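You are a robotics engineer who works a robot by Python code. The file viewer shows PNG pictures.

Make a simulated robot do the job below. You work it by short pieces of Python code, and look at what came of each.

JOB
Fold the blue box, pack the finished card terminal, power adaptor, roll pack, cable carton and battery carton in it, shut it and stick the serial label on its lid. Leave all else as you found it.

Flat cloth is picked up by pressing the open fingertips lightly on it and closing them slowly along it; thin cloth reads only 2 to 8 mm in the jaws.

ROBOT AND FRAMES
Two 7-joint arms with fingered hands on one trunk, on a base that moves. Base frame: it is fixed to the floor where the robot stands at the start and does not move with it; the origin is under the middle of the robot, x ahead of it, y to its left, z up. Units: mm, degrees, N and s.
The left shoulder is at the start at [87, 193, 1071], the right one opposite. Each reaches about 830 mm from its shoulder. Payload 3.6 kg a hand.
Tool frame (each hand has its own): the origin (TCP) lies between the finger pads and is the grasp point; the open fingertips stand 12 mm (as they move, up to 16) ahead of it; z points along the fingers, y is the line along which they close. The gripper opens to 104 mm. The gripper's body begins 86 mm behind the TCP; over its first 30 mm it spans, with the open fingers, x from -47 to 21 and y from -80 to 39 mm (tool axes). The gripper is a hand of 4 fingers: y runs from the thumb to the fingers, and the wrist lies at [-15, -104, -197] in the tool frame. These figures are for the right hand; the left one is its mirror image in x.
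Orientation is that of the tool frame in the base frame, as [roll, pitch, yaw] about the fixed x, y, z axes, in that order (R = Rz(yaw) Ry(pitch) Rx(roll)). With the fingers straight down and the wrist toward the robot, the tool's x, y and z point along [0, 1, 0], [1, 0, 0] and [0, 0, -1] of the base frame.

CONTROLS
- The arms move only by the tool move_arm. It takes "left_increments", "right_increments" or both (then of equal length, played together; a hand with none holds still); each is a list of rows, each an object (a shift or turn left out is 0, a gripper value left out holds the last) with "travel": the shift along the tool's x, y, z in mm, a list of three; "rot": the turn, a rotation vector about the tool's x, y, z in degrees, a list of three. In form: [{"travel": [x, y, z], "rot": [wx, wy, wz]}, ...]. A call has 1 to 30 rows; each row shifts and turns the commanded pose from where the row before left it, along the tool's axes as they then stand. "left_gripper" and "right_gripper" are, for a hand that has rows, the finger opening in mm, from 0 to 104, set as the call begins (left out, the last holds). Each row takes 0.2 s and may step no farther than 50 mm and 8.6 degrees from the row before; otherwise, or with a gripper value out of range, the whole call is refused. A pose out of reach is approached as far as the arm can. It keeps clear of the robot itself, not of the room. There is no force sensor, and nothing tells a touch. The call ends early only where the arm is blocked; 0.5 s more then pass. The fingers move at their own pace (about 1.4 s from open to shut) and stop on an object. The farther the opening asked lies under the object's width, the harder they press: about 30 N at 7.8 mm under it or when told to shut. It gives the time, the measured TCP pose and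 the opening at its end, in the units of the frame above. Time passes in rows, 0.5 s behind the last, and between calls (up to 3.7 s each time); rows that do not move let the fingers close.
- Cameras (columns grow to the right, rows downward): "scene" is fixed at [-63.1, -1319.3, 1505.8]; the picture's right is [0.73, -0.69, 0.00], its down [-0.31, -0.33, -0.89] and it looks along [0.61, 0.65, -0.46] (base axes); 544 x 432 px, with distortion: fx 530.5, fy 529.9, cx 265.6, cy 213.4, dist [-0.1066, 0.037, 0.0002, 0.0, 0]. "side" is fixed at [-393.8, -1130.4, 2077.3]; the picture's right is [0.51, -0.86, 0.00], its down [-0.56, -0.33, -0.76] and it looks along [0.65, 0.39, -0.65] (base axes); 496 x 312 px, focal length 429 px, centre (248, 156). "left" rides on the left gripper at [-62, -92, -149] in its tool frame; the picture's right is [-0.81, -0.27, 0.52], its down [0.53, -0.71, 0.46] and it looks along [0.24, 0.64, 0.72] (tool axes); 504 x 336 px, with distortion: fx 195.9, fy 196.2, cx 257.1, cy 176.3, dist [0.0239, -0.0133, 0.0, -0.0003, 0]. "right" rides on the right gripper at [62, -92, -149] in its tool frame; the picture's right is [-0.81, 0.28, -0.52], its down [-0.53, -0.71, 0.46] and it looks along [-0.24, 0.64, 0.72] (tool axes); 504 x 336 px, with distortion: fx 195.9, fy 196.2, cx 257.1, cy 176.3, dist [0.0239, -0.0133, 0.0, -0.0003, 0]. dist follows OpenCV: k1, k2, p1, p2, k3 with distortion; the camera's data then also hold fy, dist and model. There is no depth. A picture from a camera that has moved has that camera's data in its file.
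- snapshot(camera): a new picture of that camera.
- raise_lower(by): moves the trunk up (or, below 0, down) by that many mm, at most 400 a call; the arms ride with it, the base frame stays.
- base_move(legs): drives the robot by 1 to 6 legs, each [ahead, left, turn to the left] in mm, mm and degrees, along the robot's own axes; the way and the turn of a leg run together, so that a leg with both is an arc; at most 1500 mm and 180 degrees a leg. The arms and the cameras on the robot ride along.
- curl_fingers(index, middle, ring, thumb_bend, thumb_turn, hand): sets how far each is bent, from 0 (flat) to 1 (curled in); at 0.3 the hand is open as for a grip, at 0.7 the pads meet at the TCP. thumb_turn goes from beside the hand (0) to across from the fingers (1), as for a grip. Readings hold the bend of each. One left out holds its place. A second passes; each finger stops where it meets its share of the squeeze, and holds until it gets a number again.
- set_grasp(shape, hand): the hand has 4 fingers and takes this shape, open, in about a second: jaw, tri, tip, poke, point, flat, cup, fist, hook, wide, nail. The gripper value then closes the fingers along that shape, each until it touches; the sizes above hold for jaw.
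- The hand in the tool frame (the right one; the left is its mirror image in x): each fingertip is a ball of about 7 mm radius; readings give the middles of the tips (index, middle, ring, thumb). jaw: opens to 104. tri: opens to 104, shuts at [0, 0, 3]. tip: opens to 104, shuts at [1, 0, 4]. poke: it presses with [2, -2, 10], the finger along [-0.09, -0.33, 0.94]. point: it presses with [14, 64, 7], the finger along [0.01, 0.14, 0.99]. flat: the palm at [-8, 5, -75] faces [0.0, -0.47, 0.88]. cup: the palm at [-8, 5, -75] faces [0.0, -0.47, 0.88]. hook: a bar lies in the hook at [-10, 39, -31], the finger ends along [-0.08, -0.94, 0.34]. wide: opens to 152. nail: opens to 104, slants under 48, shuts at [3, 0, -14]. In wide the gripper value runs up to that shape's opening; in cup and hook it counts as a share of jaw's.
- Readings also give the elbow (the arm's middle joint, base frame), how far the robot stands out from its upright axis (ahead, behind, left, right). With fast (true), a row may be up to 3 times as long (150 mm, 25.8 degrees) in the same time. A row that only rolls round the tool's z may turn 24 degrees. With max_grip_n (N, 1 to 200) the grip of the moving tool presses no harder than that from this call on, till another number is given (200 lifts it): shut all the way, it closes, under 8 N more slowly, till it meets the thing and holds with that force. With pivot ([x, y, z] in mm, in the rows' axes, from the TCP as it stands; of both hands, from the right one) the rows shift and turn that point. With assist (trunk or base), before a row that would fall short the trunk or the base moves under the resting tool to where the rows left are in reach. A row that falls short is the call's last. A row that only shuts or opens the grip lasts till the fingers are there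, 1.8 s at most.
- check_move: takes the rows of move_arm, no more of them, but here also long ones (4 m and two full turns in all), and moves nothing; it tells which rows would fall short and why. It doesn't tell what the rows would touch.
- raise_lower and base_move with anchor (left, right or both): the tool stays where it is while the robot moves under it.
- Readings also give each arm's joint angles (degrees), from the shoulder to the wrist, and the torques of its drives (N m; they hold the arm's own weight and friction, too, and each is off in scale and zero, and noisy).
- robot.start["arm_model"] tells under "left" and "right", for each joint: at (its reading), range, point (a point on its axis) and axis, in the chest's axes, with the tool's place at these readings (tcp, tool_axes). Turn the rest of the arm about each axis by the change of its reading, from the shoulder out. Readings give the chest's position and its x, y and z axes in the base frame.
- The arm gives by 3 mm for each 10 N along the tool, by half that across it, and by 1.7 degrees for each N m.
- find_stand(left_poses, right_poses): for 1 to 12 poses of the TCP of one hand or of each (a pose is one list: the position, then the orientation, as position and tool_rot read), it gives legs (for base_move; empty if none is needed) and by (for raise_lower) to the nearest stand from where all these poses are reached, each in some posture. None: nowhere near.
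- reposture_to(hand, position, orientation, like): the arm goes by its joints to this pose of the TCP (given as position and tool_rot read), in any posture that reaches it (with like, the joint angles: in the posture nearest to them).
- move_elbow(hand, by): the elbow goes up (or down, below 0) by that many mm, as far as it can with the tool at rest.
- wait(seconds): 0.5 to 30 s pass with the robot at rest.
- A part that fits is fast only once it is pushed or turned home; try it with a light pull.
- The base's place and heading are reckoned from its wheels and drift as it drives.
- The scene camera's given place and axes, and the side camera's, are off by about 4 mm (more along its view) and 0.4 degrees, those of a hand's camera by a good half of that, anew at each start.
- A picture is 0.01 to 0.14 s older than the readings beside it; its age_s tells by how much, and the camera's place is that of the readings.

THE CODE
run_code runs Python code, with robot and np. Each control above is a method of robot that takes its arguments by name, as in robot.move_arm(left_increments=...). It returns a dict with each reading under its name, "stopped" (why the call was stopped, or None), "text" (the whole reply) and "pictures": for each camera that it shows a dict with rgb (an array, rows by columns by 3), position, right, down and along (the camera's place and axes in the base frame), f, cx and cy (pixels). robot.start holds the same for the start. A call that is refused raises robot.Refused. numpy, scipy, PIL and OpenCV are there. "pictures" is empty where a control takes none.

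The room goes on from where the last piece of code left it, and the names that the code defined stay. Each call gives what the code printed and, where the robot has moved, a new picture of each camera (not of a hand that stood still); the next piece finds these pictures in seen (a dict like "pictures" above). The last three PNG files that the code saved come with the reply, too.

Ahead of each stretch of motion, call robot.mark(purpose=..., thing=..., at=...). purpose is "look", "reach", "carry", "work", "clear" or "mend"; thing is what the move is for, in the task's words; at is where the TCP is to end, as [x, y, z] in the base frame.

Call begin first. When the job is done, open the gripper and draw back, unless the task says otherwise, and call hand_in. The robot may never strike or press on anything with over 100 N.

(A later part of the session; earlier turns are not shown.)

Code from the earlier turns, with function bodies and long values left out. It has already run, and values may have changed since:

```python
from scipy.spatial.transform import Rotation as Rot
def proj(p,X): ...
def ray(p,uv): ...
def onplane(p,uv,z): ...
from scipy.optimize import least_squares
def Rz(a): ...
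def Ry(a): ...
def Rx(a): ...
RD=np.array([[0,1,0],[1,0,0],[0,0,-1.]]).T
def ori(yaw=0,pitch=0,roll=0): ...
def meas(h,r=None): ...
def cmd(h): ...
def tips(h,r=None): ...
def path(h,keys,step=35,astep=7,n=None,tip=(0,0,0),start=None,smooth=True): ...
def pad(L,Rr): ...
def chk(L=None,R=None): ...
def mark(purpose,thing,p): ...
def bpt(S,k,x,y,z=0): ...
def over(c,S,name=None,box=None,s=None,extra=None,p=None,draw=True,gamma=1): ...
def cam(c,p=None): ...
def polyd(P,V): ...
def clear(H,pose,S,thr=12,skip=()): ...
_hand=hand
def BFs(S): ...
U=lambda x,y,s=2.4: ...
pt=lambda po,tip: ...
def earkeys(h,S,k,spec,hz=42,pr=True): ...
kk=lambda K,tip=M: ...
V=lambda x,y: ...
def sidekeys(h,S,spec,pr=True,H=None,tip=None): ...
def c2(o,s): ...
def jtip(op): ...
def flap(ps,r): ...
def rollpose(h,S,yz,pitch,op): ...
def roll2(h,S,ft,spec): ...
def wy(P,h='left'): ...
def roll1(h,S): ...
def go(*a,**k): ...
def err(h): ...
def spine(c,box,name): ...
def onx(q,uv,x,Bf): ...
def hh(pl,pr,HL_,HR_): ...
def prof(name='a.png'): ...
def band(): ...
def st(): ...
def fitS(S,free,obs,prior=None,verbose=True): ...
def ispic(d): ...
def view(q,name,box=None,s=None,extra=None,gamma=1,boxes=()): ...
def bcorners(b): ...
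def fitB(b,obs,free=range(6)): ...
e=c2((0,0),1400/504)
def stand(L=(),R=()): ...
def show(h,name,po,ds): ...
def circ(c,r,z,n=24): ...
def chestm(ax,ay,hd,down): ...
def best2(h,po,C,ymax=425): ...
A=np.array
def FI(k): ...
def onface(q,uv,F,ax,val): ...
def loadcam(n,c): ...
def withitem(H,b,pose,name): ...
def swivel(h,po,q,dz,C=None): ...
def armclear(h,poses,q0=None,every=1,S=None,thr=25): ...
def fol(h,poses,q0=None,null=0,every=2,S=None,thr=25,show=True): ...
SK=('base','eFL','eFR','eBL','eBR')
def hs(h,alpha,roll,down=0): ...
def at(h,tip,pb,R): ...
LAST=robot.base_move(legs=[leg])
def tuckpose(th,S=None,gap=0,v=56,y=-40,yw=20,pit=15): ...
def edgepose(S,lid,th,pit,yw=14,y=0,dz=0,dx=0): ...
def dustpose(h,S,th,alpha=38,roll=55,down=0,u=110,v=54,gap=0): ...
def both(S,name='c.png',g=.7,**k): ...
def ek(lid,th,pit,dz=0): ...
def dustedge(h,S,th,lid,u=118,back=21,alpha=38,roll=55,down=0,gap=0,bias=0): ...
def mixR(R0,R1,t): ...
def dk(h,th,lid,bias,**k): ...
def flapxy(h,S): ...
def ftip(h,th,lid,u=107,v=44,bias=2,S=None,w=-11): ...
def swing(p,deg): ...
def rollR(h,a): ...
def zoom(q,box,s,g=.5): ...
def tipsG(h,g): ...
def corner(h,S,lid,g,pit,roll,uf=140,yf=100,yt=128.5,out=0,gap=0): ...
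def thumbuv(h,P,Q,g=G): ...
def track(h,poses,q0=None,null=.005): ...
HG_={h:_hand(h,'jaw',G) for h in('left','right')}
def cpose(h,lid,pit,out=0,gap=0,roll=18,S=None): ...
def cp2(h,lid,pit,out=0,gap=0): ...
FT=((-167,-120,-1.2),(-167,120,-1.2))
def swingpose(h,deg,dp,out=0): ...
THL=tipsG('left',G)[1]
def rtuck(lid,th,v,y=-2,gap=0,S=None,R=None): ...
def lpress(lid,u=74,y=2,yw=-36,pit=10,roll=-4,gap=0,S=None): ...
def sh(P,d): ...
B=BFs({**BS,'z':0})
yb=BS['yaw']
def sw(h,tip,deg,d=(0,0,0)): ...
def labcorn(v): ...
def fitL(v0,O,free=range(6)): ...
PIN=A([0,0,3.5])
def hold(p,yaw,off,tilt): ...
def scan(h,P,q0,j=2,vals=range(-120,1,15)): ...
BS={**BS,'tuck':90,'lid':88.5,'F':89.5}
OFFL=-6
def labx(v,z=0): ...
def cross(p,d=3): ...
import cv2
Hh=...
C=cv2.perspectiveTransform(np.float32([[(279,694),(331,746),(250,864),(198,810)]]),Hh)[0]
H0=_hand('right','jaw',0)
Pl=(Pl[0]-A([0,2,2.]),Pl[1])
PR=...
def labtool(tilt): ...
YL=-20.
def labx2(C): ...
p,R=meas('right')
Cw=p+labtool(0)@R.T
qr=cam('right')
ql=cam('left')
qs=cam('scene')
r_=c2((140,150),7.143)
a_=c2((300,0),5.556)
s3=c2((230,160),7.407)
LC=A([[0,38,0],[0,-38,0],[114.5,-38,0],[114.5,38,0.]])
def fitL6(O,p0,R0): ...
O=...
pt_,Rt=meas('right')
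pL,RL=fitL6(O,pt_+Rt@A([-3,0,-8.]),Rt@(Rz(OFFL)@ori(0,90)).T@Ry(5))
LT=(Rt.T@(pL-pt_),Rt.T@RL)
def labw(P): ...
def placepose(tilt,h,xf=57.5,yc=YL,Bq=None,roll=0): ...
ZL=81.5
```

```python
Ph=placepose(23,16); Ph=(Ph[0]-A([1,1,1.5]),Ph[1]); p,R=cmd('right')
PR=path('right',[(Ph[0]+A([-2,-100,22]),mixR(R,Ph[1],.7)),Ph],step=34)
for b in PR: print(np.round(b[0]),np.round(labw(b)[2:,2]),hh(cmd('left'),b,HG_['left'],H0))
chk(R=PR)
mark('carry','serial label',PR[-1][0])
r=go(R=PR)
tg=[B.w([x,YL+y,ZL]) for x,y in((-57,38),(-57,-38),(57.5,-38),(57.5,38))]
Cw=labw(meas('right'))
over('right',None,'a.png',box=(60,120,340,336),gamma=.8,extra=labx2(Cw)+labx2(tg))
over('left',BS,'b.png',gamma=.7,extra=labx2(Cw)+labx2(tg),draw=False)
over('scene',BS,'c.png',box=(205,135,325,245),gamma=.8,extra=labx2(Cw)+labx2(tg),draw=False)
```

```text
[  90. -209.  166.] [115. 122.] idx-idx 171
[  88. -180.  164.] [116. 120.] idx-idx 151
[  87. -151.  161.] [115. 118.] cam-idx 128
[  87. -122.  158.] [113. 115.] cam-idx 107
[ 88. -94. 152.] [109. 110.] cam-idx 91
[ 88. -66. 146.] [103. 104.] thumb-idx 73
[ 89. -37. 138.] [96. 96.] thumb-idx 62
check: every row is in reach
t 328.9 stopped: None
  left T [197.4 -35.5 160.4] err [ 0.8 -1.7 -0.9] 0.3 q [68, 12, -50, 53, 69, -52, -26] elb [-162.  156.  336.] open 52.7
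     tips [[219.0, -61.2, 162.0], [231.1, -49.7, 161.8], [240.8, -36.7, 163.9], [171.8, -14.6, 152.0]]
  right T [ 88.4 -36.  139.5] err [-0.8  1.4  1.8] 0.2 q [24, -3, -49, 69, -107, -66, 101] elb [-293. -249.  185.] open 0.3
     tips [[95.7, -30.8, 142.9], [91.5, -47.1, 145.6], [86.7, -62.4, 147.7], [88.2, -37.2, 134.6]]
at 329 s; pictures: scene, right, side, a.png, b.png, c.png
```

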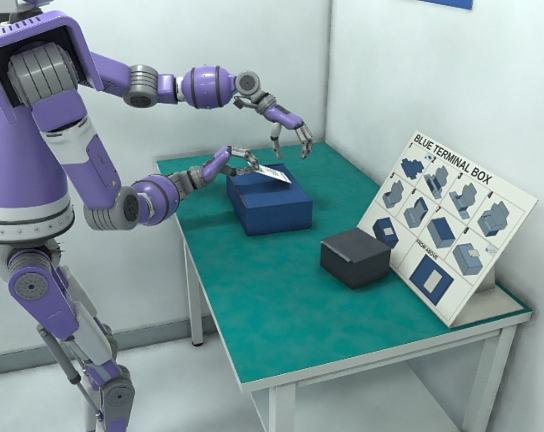

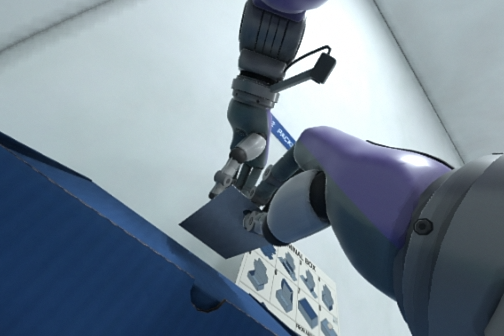

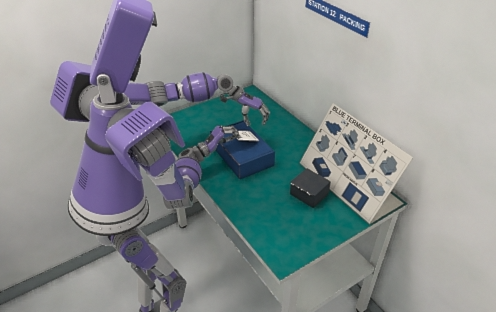

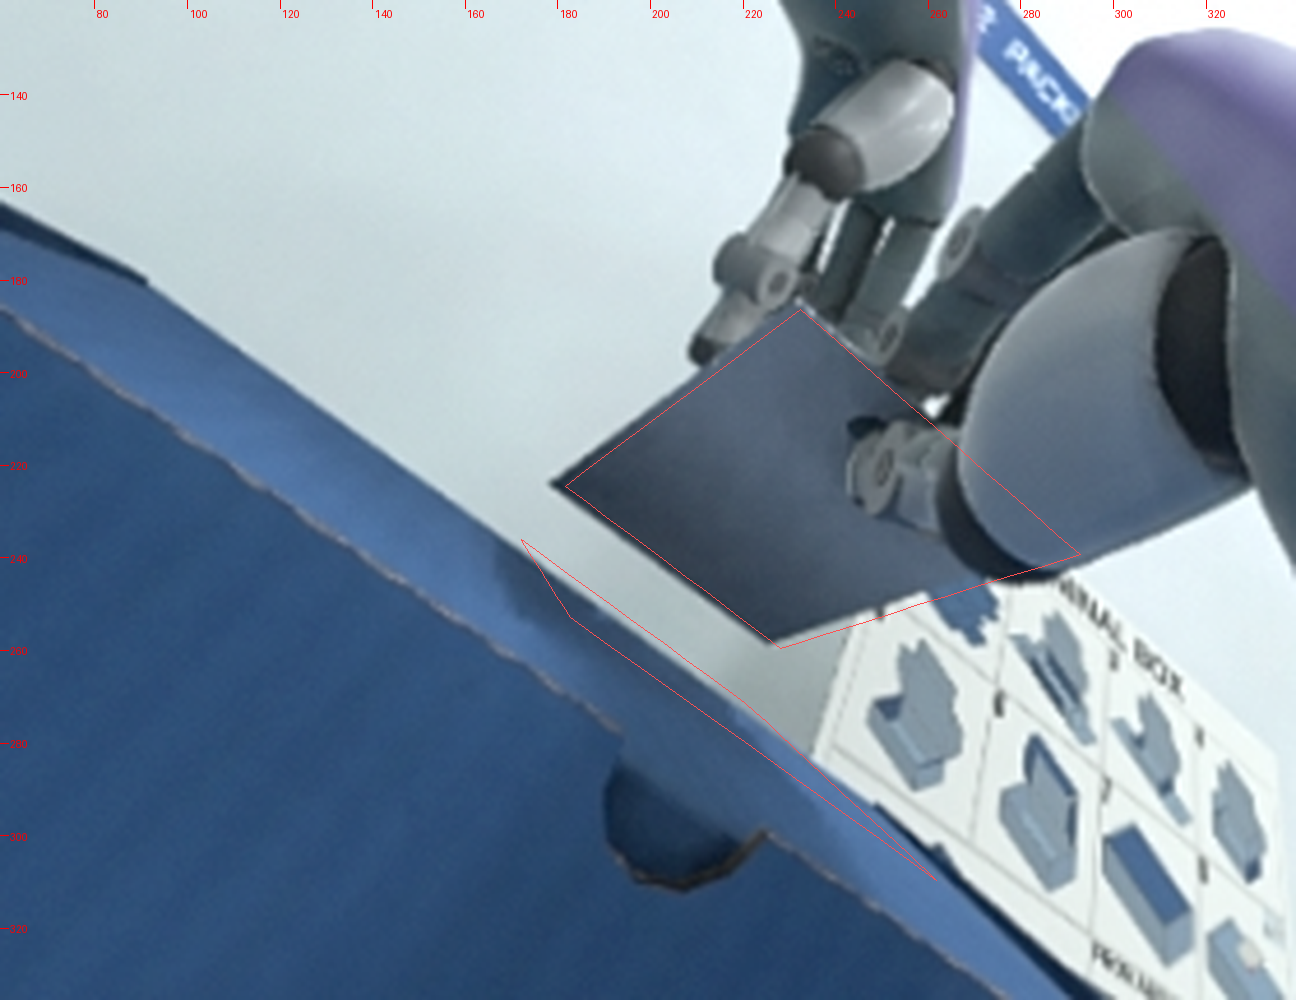

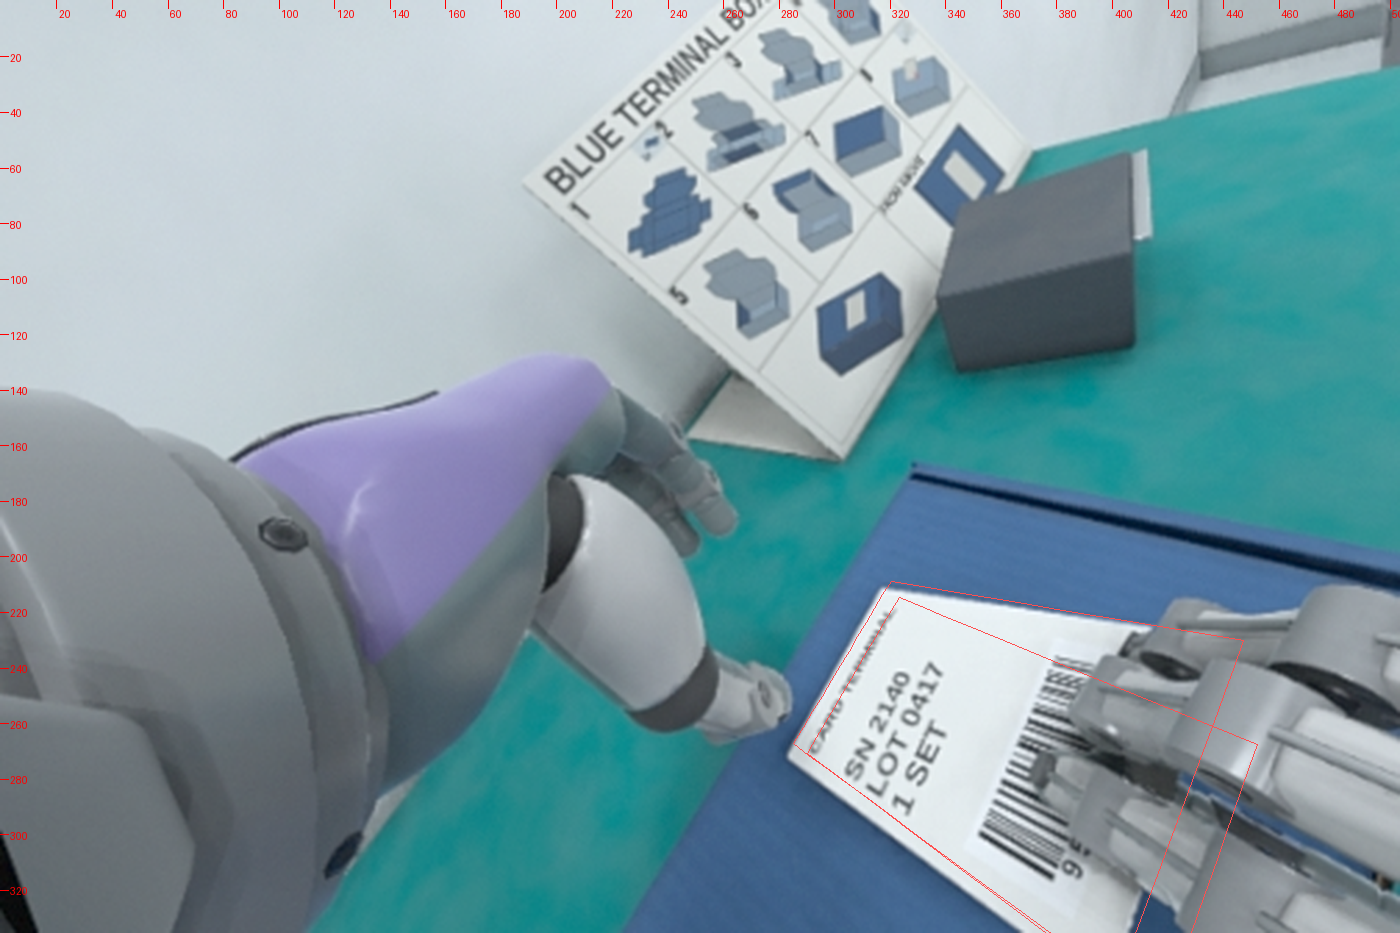

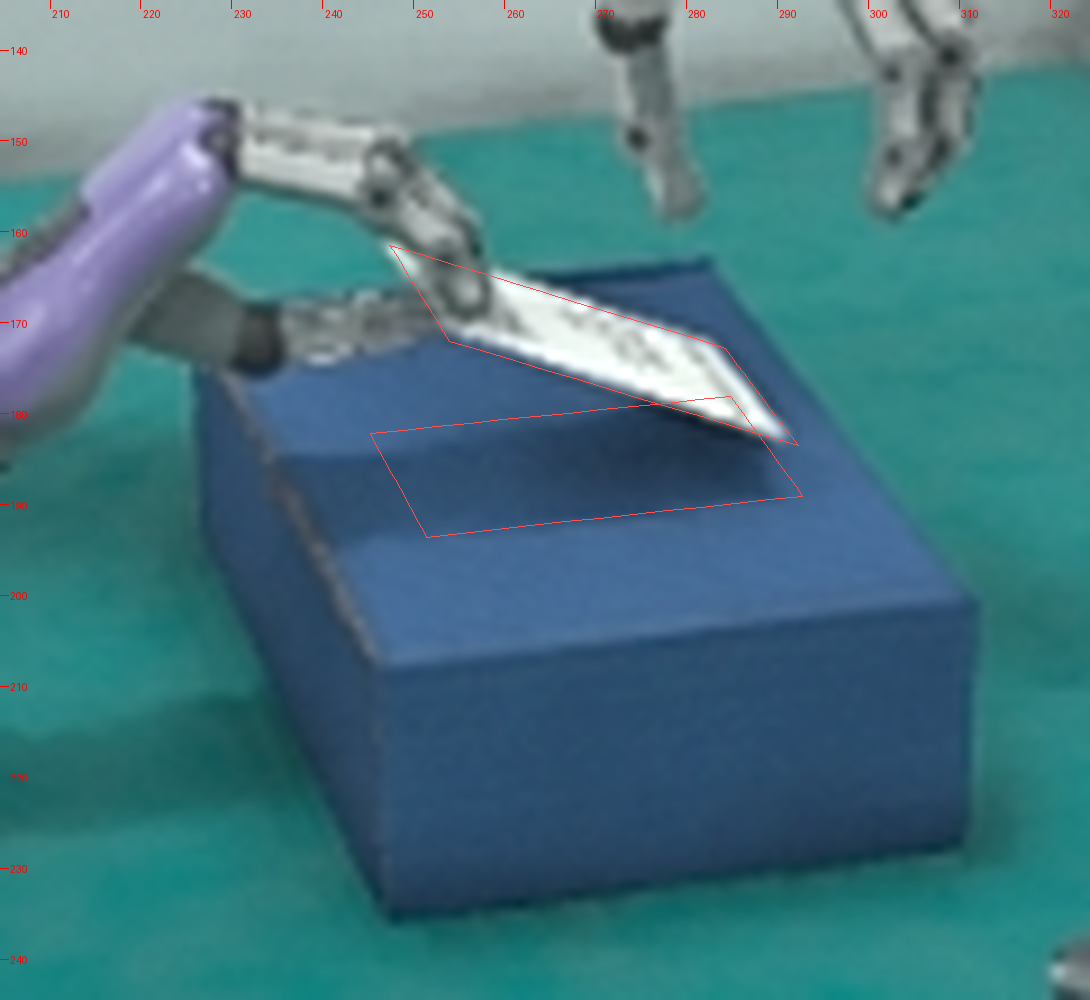

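```python
qr=cam('right'); ql=cam('left'); qs=cam('scene')
r_=c2((60,120),4.629); s3=c2((205,135),9.091)
obs=[(qs,'SR',(-88,-133,-2),s3(387,918)),(qs,'SR',(88,-133,-2),s3(967,843)),(qs,'SR',(88,-214,-2),s3(977,602)),(qs,'SR',(-88,-214,-2),s3(385,667)),(qs,'SL',(88,214,-2),s3(708,258)),
(ql,'SR',(88,-214,-1),e(913,463)),(ql,'SR',((-80,-214.5,-1),(80,-214.5,-1)),e(1380,550)),(ql,'lid',((167,-100,-2.5),(167,100,-2.5)),e(650,885)),(ql,'lid',((167,-100,-2.5),(167,100,-2.5)),e(860,550)),
(qr,'F',FT,r_(100,375)),(qr,'F',FT,r_(550,680)),(qr,'F',FT,r_(950,950))]
S11=fitS({**BS,'B':91,'lid':89.5},['x','y','z','yaw','B','lid','F'],obs); B11=BFs({**S11,'z':0})
pt_,Rt=meas('right')
O=[(qr,0,r_(797,298),1),(qr,3,r_(549,482),1),(qr,2,r_(770,644),1),(ql,3,e(787,756),1),(ql,2,e(881,589),1),(qs,2,A(s3(787,437))+[.5,0],1),(qs,3,A(s3(717,346))+[.5,0],1),(qs,0,A(s3(385,243))+[.5,0],1)]
pL,RL=fitL6(O,pt_+Rt@LT[0],Rt@LT[1]); LT=(Rt.T@(pL-pt_),Rt.T@RL)
print(np.round([B11.l(c) for c in labw(meas('right'))],1),np.round(Rot.from_matrix(RL).as_euler('ZYX',degrees=True),1))
print('lid z',bpt(S11,'lid',167+30,YL,-2.5)[2],bpt(S11,'lid',167+140,YL,-2.5)[2])
# notch centre as a check on y
print(np.round(B11.l(onplane(qr,r_(622,738),80).reshape(3))),np.round(B11.l(onplane(qr,r_(765,832),80).reshape(3))))
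n=Rz(S11['yaw'])@A([1,0,0.]); 
for uv in(r_(622,738),r_(765,832)):
    d=ray(qr,uv)[0]; t=(B11.w([-88.5,0,0])@n-qr['position']@n)/(d@n); print(np.round(B11.l(qr['position']+t*d),1))
over('left',S11,'b.png',gamma=.7,extra=labx2(labw(meas('right'))))
```

```text
{'x': 128.2, 'y': -19.3, 'z': -0.9, 'yaw': -4.5, 'B': 89.3, 'lid': 89.5, 'F': 83.0} res [0.0, 0.4, 0.6, 0.0, 0.8, -0.8, -0.2, 0.1, 0.1, -0.7, 0.6, 0.2, 0.2, 0.3, -0.3, -0.3, -0.2, 0.6]
[-0.2, 0.1, 0.1, -0.5, -0.8, -0.8, 0.7, -0.3, 0.6, -0.1, 0.9, 0.5, -0.1, 0.0, 0.2, -0.5]
[[-47.7  18.6 143.8]
 [-46.5 -57.4 144.4]
 [ 57.8 -56.2  97.3]
 [ 56.6  19.8  96.7]] [-3.8 24.3 -0.5]
lid z 82.7217165628542 85.02538275002345
[-112.   18.   80.] [-110.   -0.   80.]
[-88.5  10.2  76.9]
[-88.5 -11.6  77.3]
at 329 s; pictures: b.png
```

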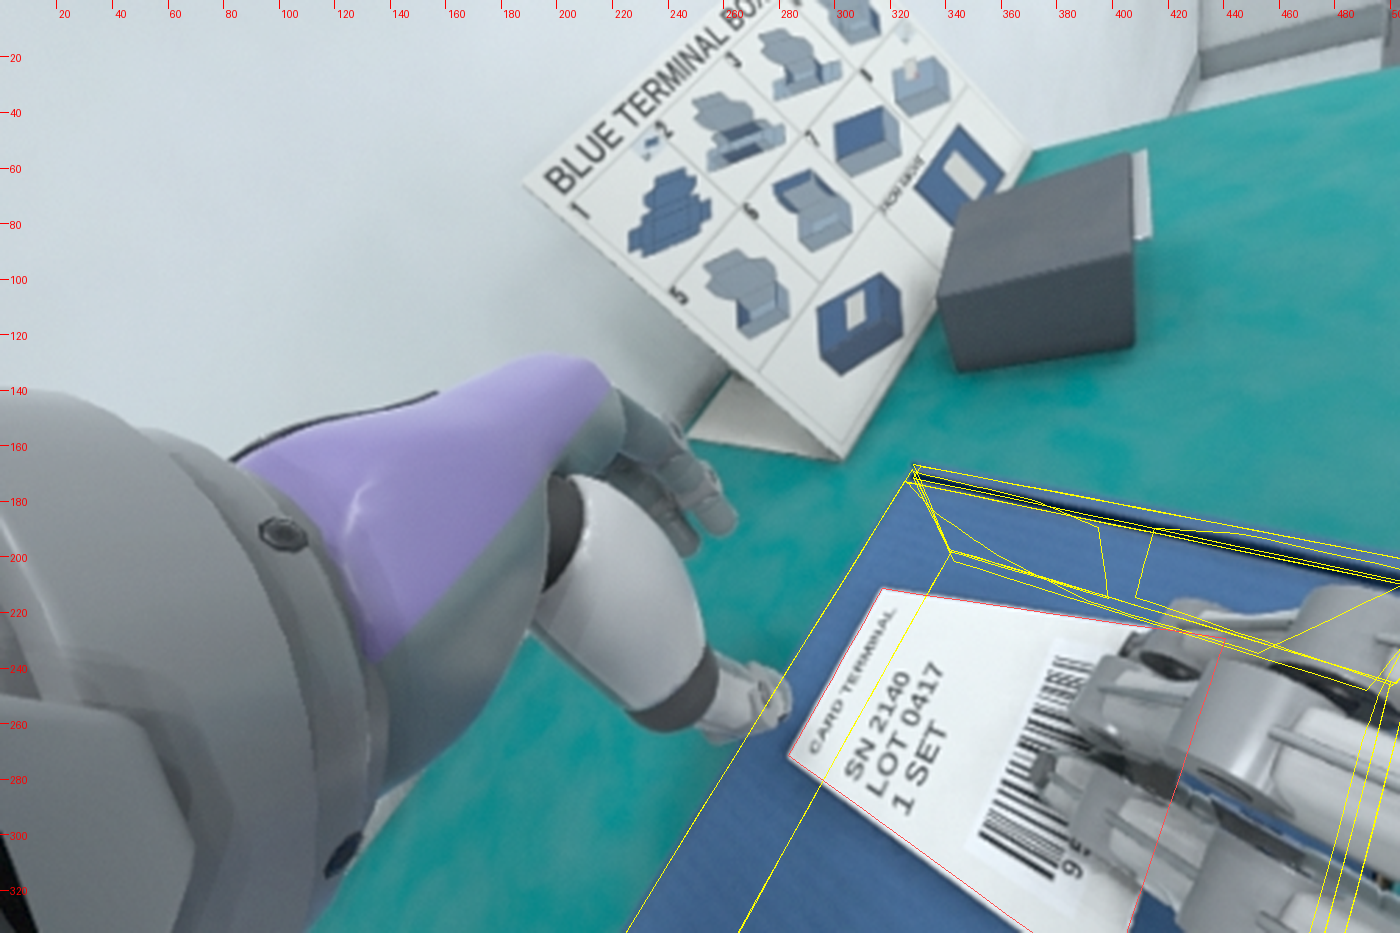

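```python
BS={**S11,'B':90.5,'lid':90.3,'F':89.5}; B=B11; yb=BS['yaw']; ZL=80.
eR=err('right').copy()
P1=placepose(23,5); P2=placepose(21,0); Pf=placepose(21,0)
d=Rz(yb)@A([-101.7*(np.cos(np.radians(18))-np.cos(np.radians(21))),0,-101.7*(np.sin(np.radians(21))-np.sin(np.radians(18)))])
PR=path('right',[(P1[0]-eR,P1[1]),(P2[0]-eR,P2[1]),(Pf[0]+d-eR,Pf[1])],n=5)
RLf=cmd('left')[1]
PL=path('left',[(B.w([44,-14,122]),RLf),(B.w([44,-19,100]),RLf),(B.w([44,-19,93]),RLf)],tip=THL,n=8); PL=PL[:5]+[(B.w([44,-19,z])-RLf@THL,RLf) for z in(103,97,93)]
PLp,PRp=pad(PL,PR)
for a,b in zip(PLp,PRp): print(np.round(B.l(a[0]+a[1]@THL)),np.round(b[0]+eR),hh(a,b,HG_['left'],H0),clear(H0,(b[0]+eR,b[1]),BS,thr=14,skip=SK))
fol('left',PL,null=.005,show=False); fol('right',PR,null=.005,show=False); chk(L=PL,R=PR)
mark('carry','serial label',PR[-1][0])
r=go(L=PL,R=PR)
tg=[B.w([x,YL+y,82]) for x,y in((-57,38),(-57,-38),(57.5,-38),(57.5,38))]
over('right',None,'a.png',box=(60,120,340,336),gamma=.8)
over('left',BS,'b.png',gamma=.7,extra=labx2(tg),draw=False)
over('scene',BS,'c.png',box=(205,135,325,245),gamma=.8,extra=labx2(tg),draw=False)
```

```text
[ 43.   2. 144.] [ 88. -36. 133.] thumb-idx 61 []
[ 44.  -4. 138.] [ 88. -37. 128.] thumb-idx 60 []
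[ 44.  -9. 132.] [ 87. -37. 122.] thumb-idx 60 []
[ 44. -13. 125.] [ 86. -37. 117.] thumb-idx 60 ['thumb-F 10@-189,-18', 'thumb-lid 12@343,-18', 'thumb-tuck 13@311,-18']
[ 44. -16. 118.] [ 85. -36. 112.] thumb-idx 61 ['thumb-F 5@-183,-18', 'thumb-lid 7@338,-19', 'thumb-tuck 8@316,-19']
[ 44. -19. 103.] [ 85. -36. 112.] thumb-idx 57 ['thumb-F 5@-183,-18', 'thumb-lid 7@338,-19', 'thumb-tuck 8@316,-19']
[ 44. -19.  97.] [ 85. -36. 112.] thumb-idx 56 ['thumb-F 5@-183,-18', 'thumb-lid 7@338,-19', 'thumb-tuck 8@316,-19']
[ 44. -19.  93.] [ 85. -36. 112.] cam-mid 54 ['thumb-F 5@-183,-18', 'thumb-lid 7@338,-19', 'thumb-tuck 8@316,-19']
  max |elbow y| 156 end [66, 6, -51, 44, 69, -45, -31] [-166.  127.  319.]
  max |elbow y| 248 end [26, -6, -53, 55, -110, -74, 111] [-283. -236.  189.]
check: every row is in reach
t 330.8 stopped: None
  left T [197.1 -63.  104.4] err [ 1.9 -0.8  0.1] 0.2 q [66, 6, -50, 43, 69, -45, -32] elb [-168.  119.  324.] open 52.7
     tips [[218.7, -88.7, 106.0], [230.8, -77.2, 105.9], [240.6, -64.2, 108.1], [171.6, -42.0, 95.9]]
  right T [ 87.  -37.7 113.4] err [1.6 0.1 3.2] 0.2 q [30, -3, -60, 56, -102, -78, 109] elb [-267. -244.  194.] open 0.3
     tips [[94.1, -32.7, 117.2], [89.6, -48.9, 119.7], [84.5, -64.1, 121.4], [87.0, -38.9, 108.5]]
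at 331 s; pictures: scene, right, left, side, a.png, b.png, c.png
```

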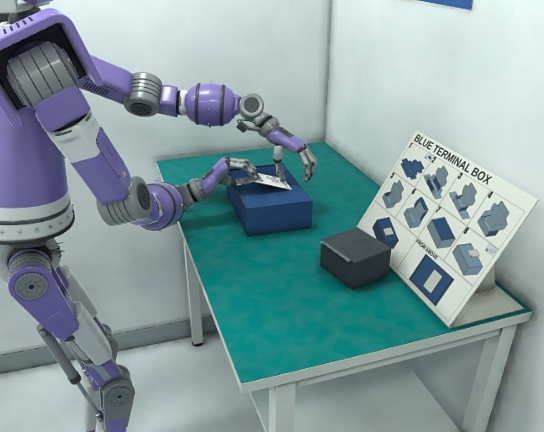

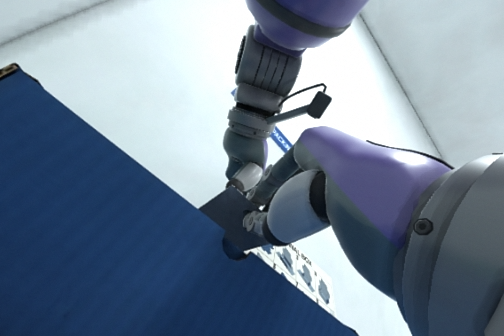

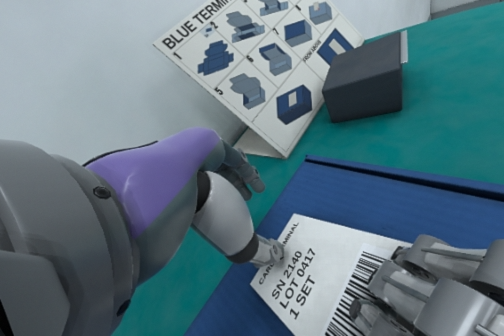

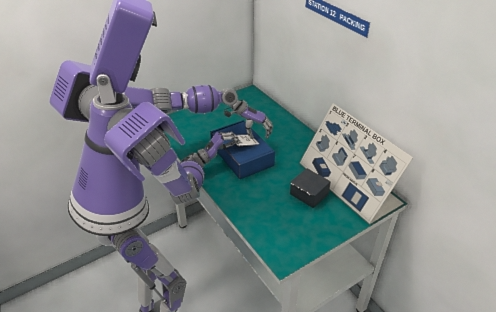

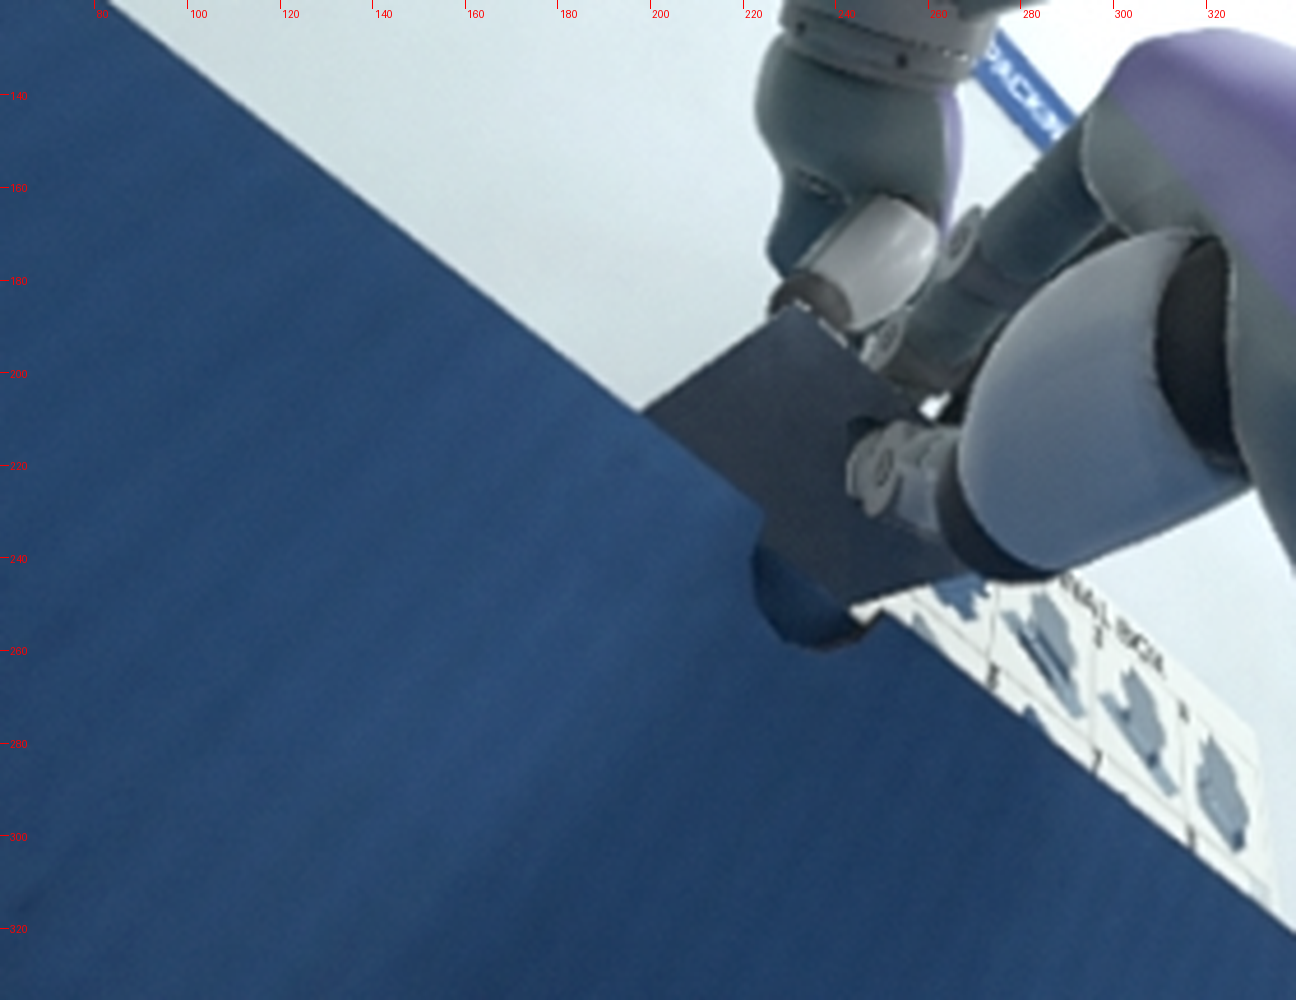

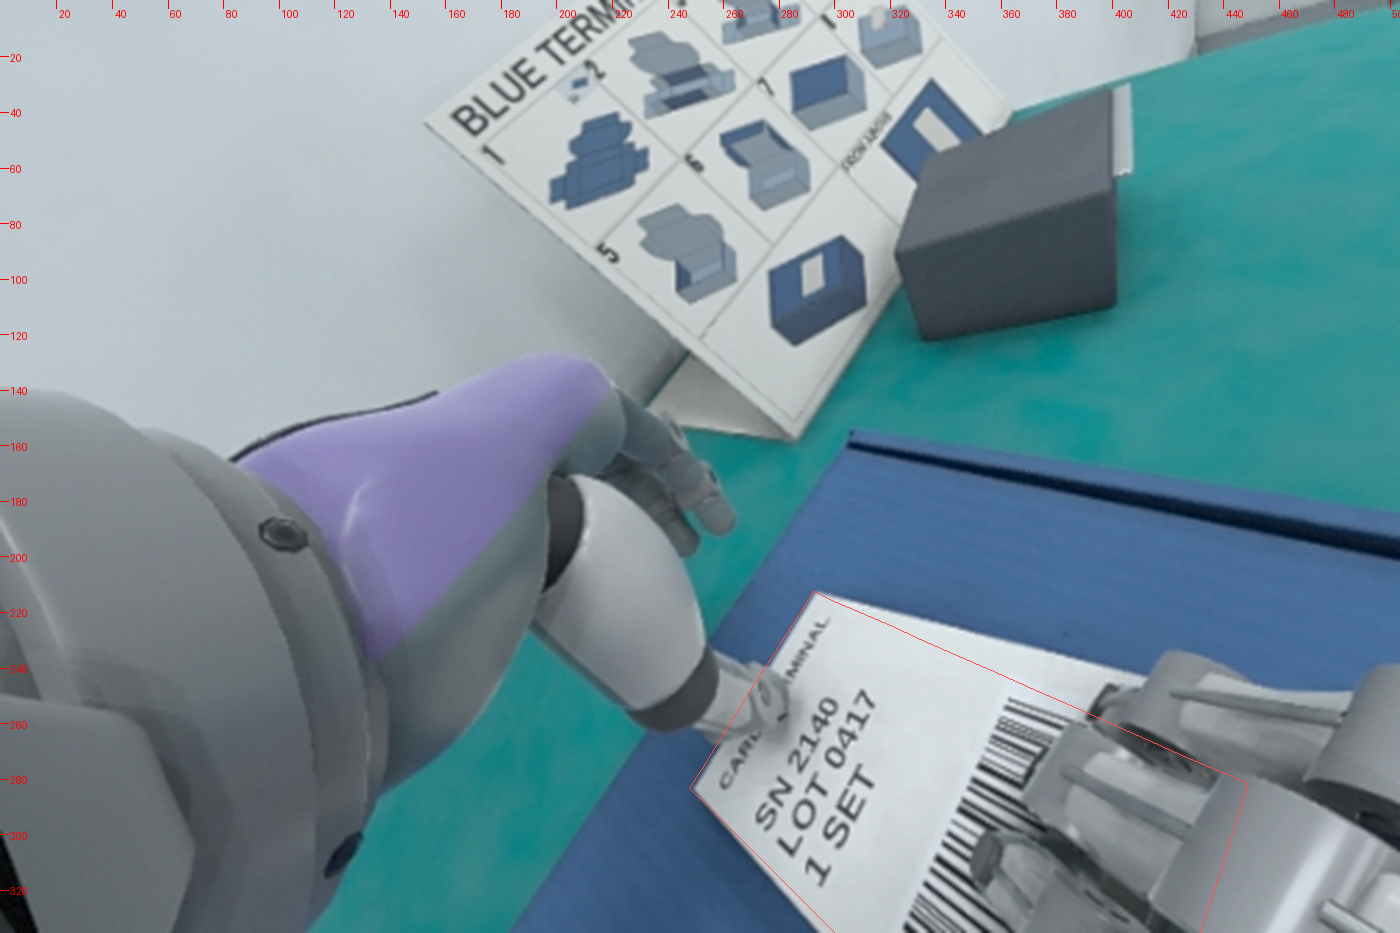

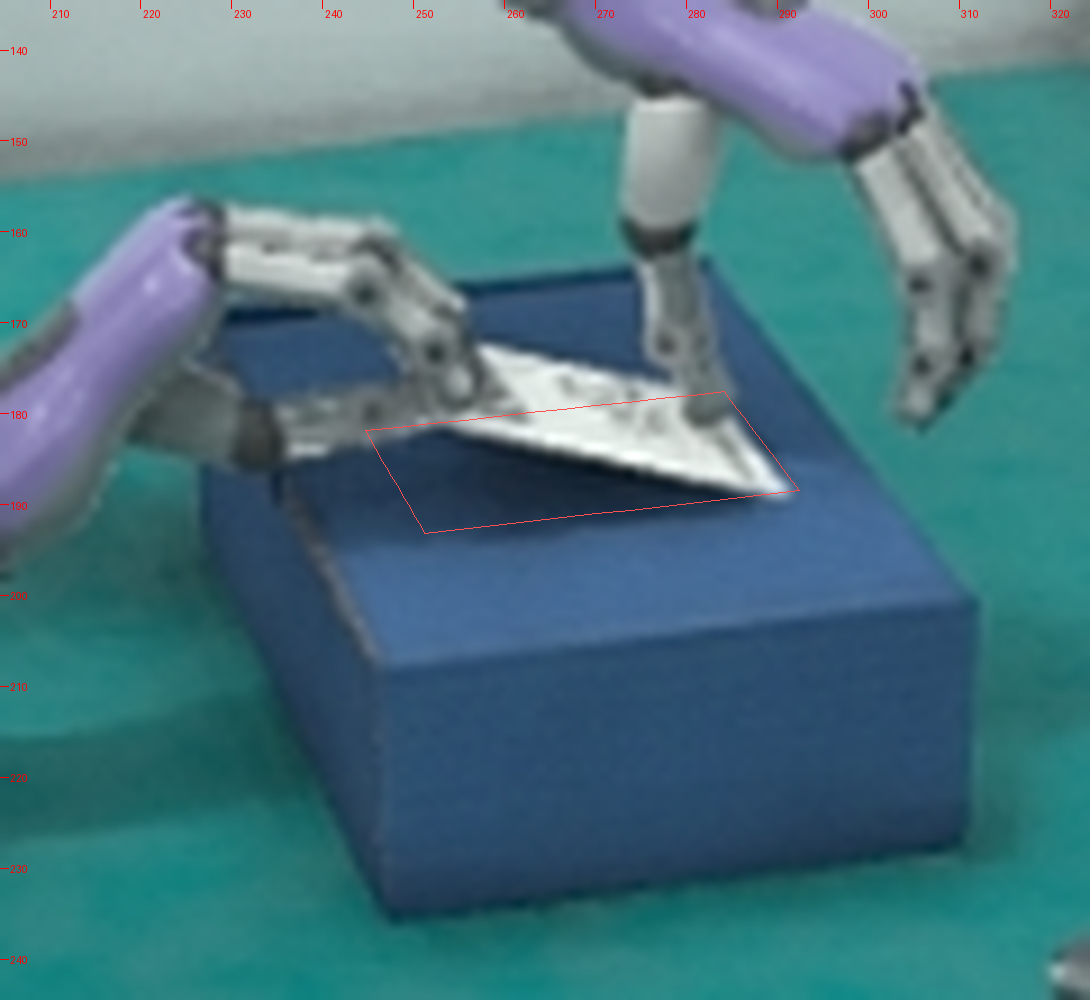

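```python
AX=Rz(yb)@A([1,0,0.]); AY=Rz(yb)@A([0,1,0.]); UZ=A([0,0,1.])
pl,Rl=cmd('left'); mark('work','serial label',pl-UZ*4.5)
r=go(L=[(pl-UZ*2.5,Rl),(pl-UZ*4.5,Rl)],quiet=True)
print(np.round(tips('left')[3],1),np.round(err('left'),1))
pr,Rr=cmd('right')
PR=[(pr-AX*x+UZ*z-AY*y,Rr) for x,z,y in((2,2,0),(10,3,0),(24,3,0),(44,5,6),(66,9,20))]
PL=[(pl-UZ*z,Rl) for z in(4.5,5,7,9,10)]
mark('clear','serial label',PR[-1][0])
r=go(L=PL,R=PR,rg=13)
over('left',BS,'b.png',gamma=.7,extra=labx2(tg),draw=False)
over('scene',BS,'c.png',box=(205,135,325,245),gamma=.8,extra=labx2(tg),draw=False)
```

```text
[171.3 -42.7  95.8] [-0.1 -0.7  3. ]
t 333.0 stopped: None
  left T [196.  -63.5  97.8] err [ 0.7 -1.4  3.5] 0.3 q [66, 5, -50, 41, 70, -44, -34] elb [-165.  116.  323.] open 53.5
     tips [[217.5, -89.2, 99.3], [229.6, -77.7, 99.2], [239.4, -64.7, 101.3], [169.7, -41.2, 88.5]]
  right T [ 18.  -51.9 121.7] err [-0.1  0.7  2.5] 0.2 q [22, 4, -66, 74, -101, -83, 100] elb [-301. -289.  173.] open 12.5
     tips [[26.7, -44.5, 131.8], [23.2, -61.8, 134.7], [17.0, -78.5, 139.2], [16.7, -53.6, 106.9]]
at 333 s; pictures: scene, right, left, side, b.png, c.png
```

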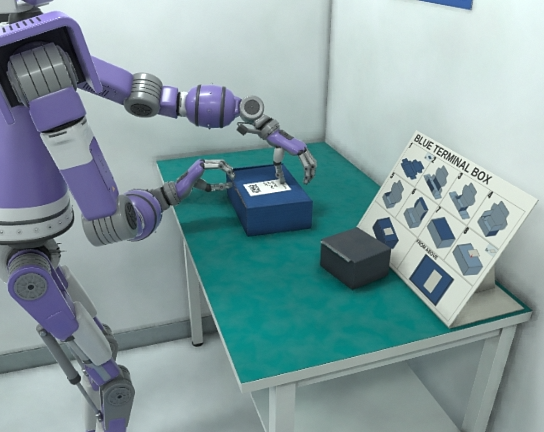

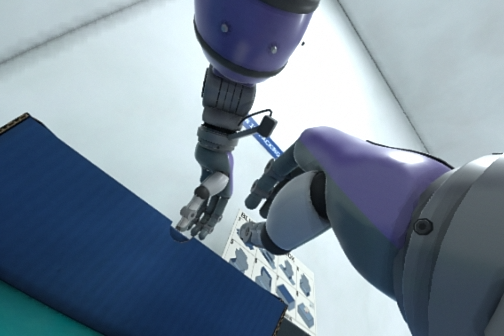

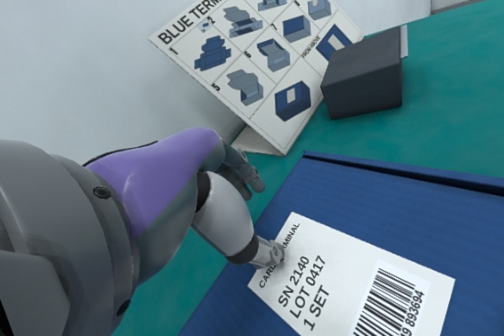

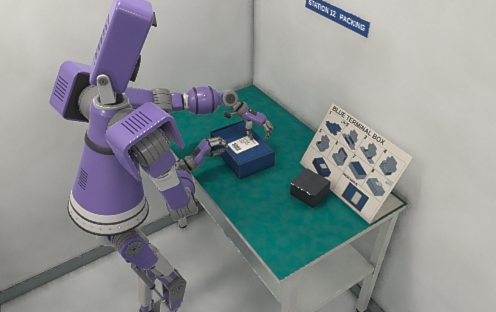

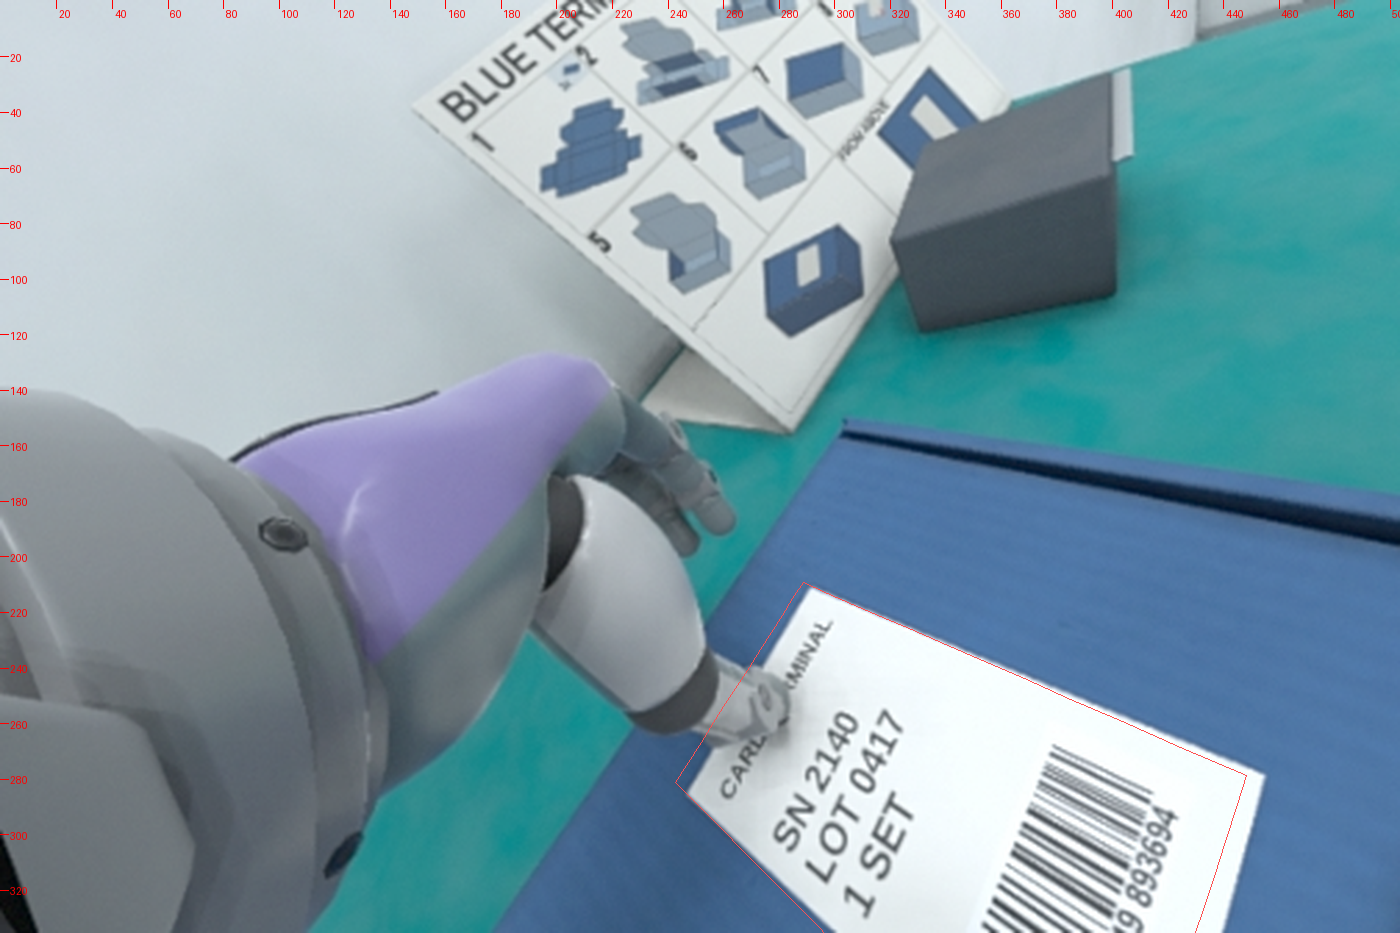

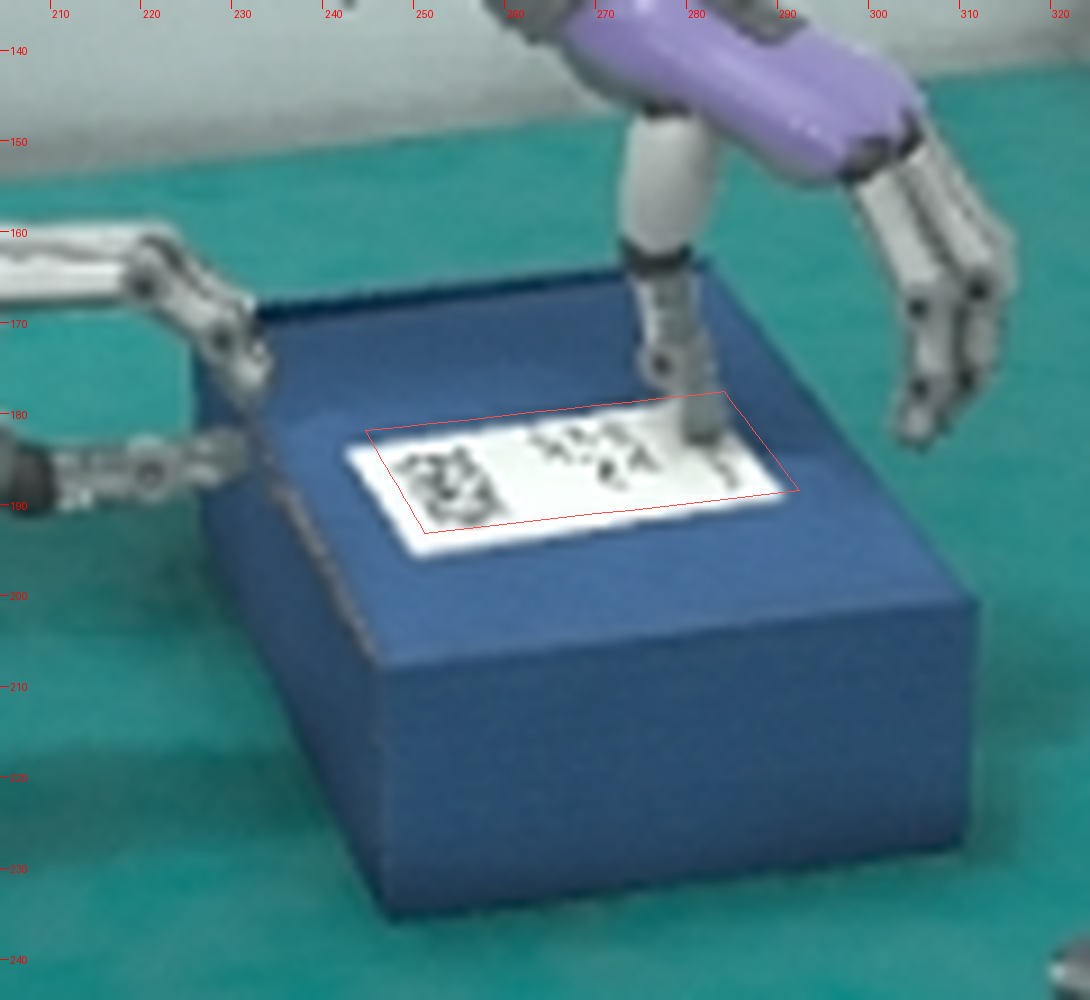

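```python
TH=A([0,-33.6,3.2])
def dab(x,y,dz,yw=-12,pit=2.5):
    R=ori(yb+yw,pit,-6); return (B.w([x,y,88.8-(43-x)*.023+dz])-R@TH,R)
D=[(-3,-20),(-40,-37),(-40,0)]
pl,Rl=cmd('left'); t0=pl+Rl@TH
Rm=mixR(Rl,dab(0,0,0)[1],.25); Rm2=mixR(Rl,dab(0,0,0)[1],.55); Rm3=mixR(Rl,dab(0,0,0)[1],.8)
PL=[(t0+UZ*12-Rl@TH,Rl),(B.w([32,-19,106])-Rm@TH,Rm),(B.w([16,-20,108])-Rm2@TH,Rm2),(B.w([3,-20,104])-Rm3@TH,Rm3),dab(*D[0],6),dab(*D[0],0),dab(*D[0],-4.5),dab(*D[0],-4.5),dab(*D[0],-4.5)]
pr,Rr=cmd('right'); RR=ori(18,48)
PR=path('right',[(A([-25,-130,150]),mixR(Rr,RR,.45)),(A([-50,-270,200]),RR)],n=len(PL))
for a,b in zip(PL,PR): print(np.round([B.l(a[0]+a[1]@A(t)) for t in LAST['left_fingertips']]).astype(int).tolist(),hh(a,b,HG_['left'],_hand('right','jaw',80)))
q=fol('left',PL,null=.005,show=False); fol('right',PR,null=.005,every=4); chk(L=PL,R=PR)
for d_ in D[1:]: print(np.round([B.l(dab(*d_,0)[0]+dab(*d_,0)[1]@A(t)) for t in LAST['left_fingertips']]).astype(int).tolist())
```

```text
[[94, -61, 108], [105, -49, 108], [114, -35, 110], [42, -17, 97]] cam-idx 64
[[87, -56, 115], [96, -43, 114], [104, -28, 116], [30, -18, 106]] cam-idx 73
[[75, -50, 114], [83, -36, 113], [89, -20, 115], [14, -19, 108]] cam-idx 75
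[[65, -44, 108], [72, -29, 107], [75, -13, 109], [1, -19, 104]] cam-idx 77
[[61, -39, 96], [66, -23, 95], [69, -7, 97], [-5, -19, 94]] cam-idx 83
[[61, -39, 90], [66, -23, 89], [69, -7, 91], [-5, -19, 88]] cam-idx 99
[[61, -39, 85], [66, -23, 85], [69, -7, 86], [-5, -19, 83]] cam-idx 119
[[61, -39, 85], [66, -23, 85], [69, -7, 86], [-5, -19, 83]] cam-idx 142
[[61, -39, 85], [66, -23, 85], [69, -7, 86], [-5, -19, 83]] cam-idx 165
  max |elbow y| 165 end [59, 13, -57, 67, 38, -52, 22] [-195.  160.  290.]
    0 [  3. -74. 128.] [19, 12, -66, 87, -98, -79, 97] [-316. -332.  173.] [] 
    4 [ -35. -167.  164.] [9, 40, -61, 123, -79, -66, 91] [-343. -482.  224.] [] 
    8 [ -50. -270.  200.] [4, 77, -52, 140, -65, -58, 112] [-333. -597.  382.] [] 
  max |elbow y| 597 end [4, 77, -52, 140, -65, -58, 112] [-333. -597.  382.]
check: every row is in reach
[[24, -56, 89], [29, -40, 88], [32, -24, 90], [-42, -36, 87]]
[[24, -19, 89], [29, -3, 88], [32, 13, 90], [-42, 1, 87]]
at 333 s; pictures: scene, side
```

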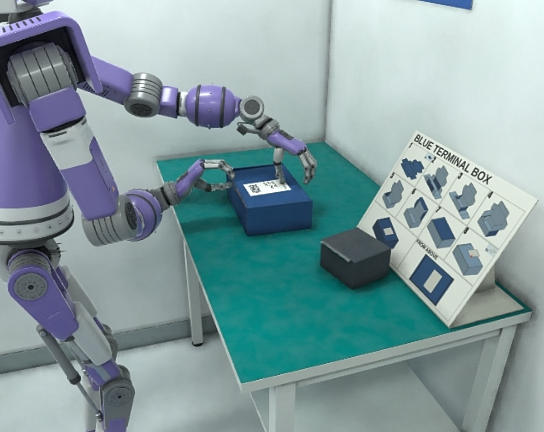

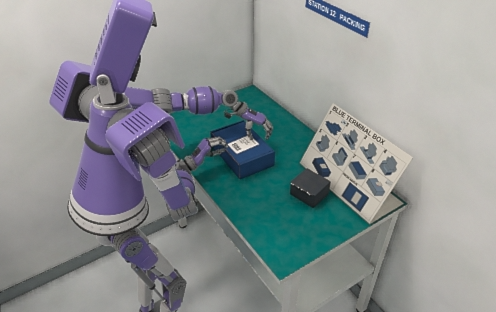

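```python
D[0]=(-1,-20)
PL=PL[:4]+[dab(*D[0],dz,pit=6.5) for dz in(6,0,-5,-5,-5)]
RR=ori(12,48)
PR=path('right',[(A([-12,-130,132]),mixR(Rr,RR,.45)),(A([0,-262,135]),RR)],n=len(PL))
fol('right',PR,null=.005,every=4); print([clear(_hand('right','jaw',80),b,BS,thr=25,skip=SK) for b in PR])
mark('work','serial label',PL[-1][0])
r=go(L=PL,R=PR,rg=80)
over('left',BS,'b.png',gamma=.7,extra=labx2(tg),draw=False)
over('scene',BS,'c.png',box=(205,135,325,245),gamma=.8,extra=labx2(tg),draw=False)
```

```text
0 [  6. -74. 124.] [19, 11, -66, 85, -98, -79, 97] [-314. -327.  173.] [] 
    4 [ -12. -165.  133.] [12, 35, -60, 114, -80, -67, 95] [-337. -457.  209.] [] 
    8 [   0. -262.  135.] [9, 60, -53, 123, -65, -54, 109] [-330. -558.  304.] [] 
  max |elbow y| 558 end [9, 60, -53, 123, -65, -54, 109] [-330. -558.  304.]
[[], [], [], [], [], [], [], [], []]
t 335.3 stopped: None
  left T [157.3 -48.   93.1] err [-0.2 -0.1  3.3] 0.3 q [57, 14, -55, 70, 34, -50, 24] elb [-201.  162.  287.] open 52.6
     tips [[187.7, -62.4, 92.7], [193.9, -46.9, 92.0], [197.5, -31.0, 93.8], [125.1, -38.3, 86.4]]
  right T [   1.1 -261.9  136. ] err [1.1 0.1 1. ] 0.4 q [11, 61, -55, 123, -64, -55, 110] elb [-326. -559.  304.] open 80.6
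     tips [[33.8, -249.0, 167.8], [37.3, -265.5, 167.4], [38.3, -282.6, 171.8], [-28.8, -267.9, 98.8]]
at 335 s; pictures: scene, right, left, side, b.png, c.png
```

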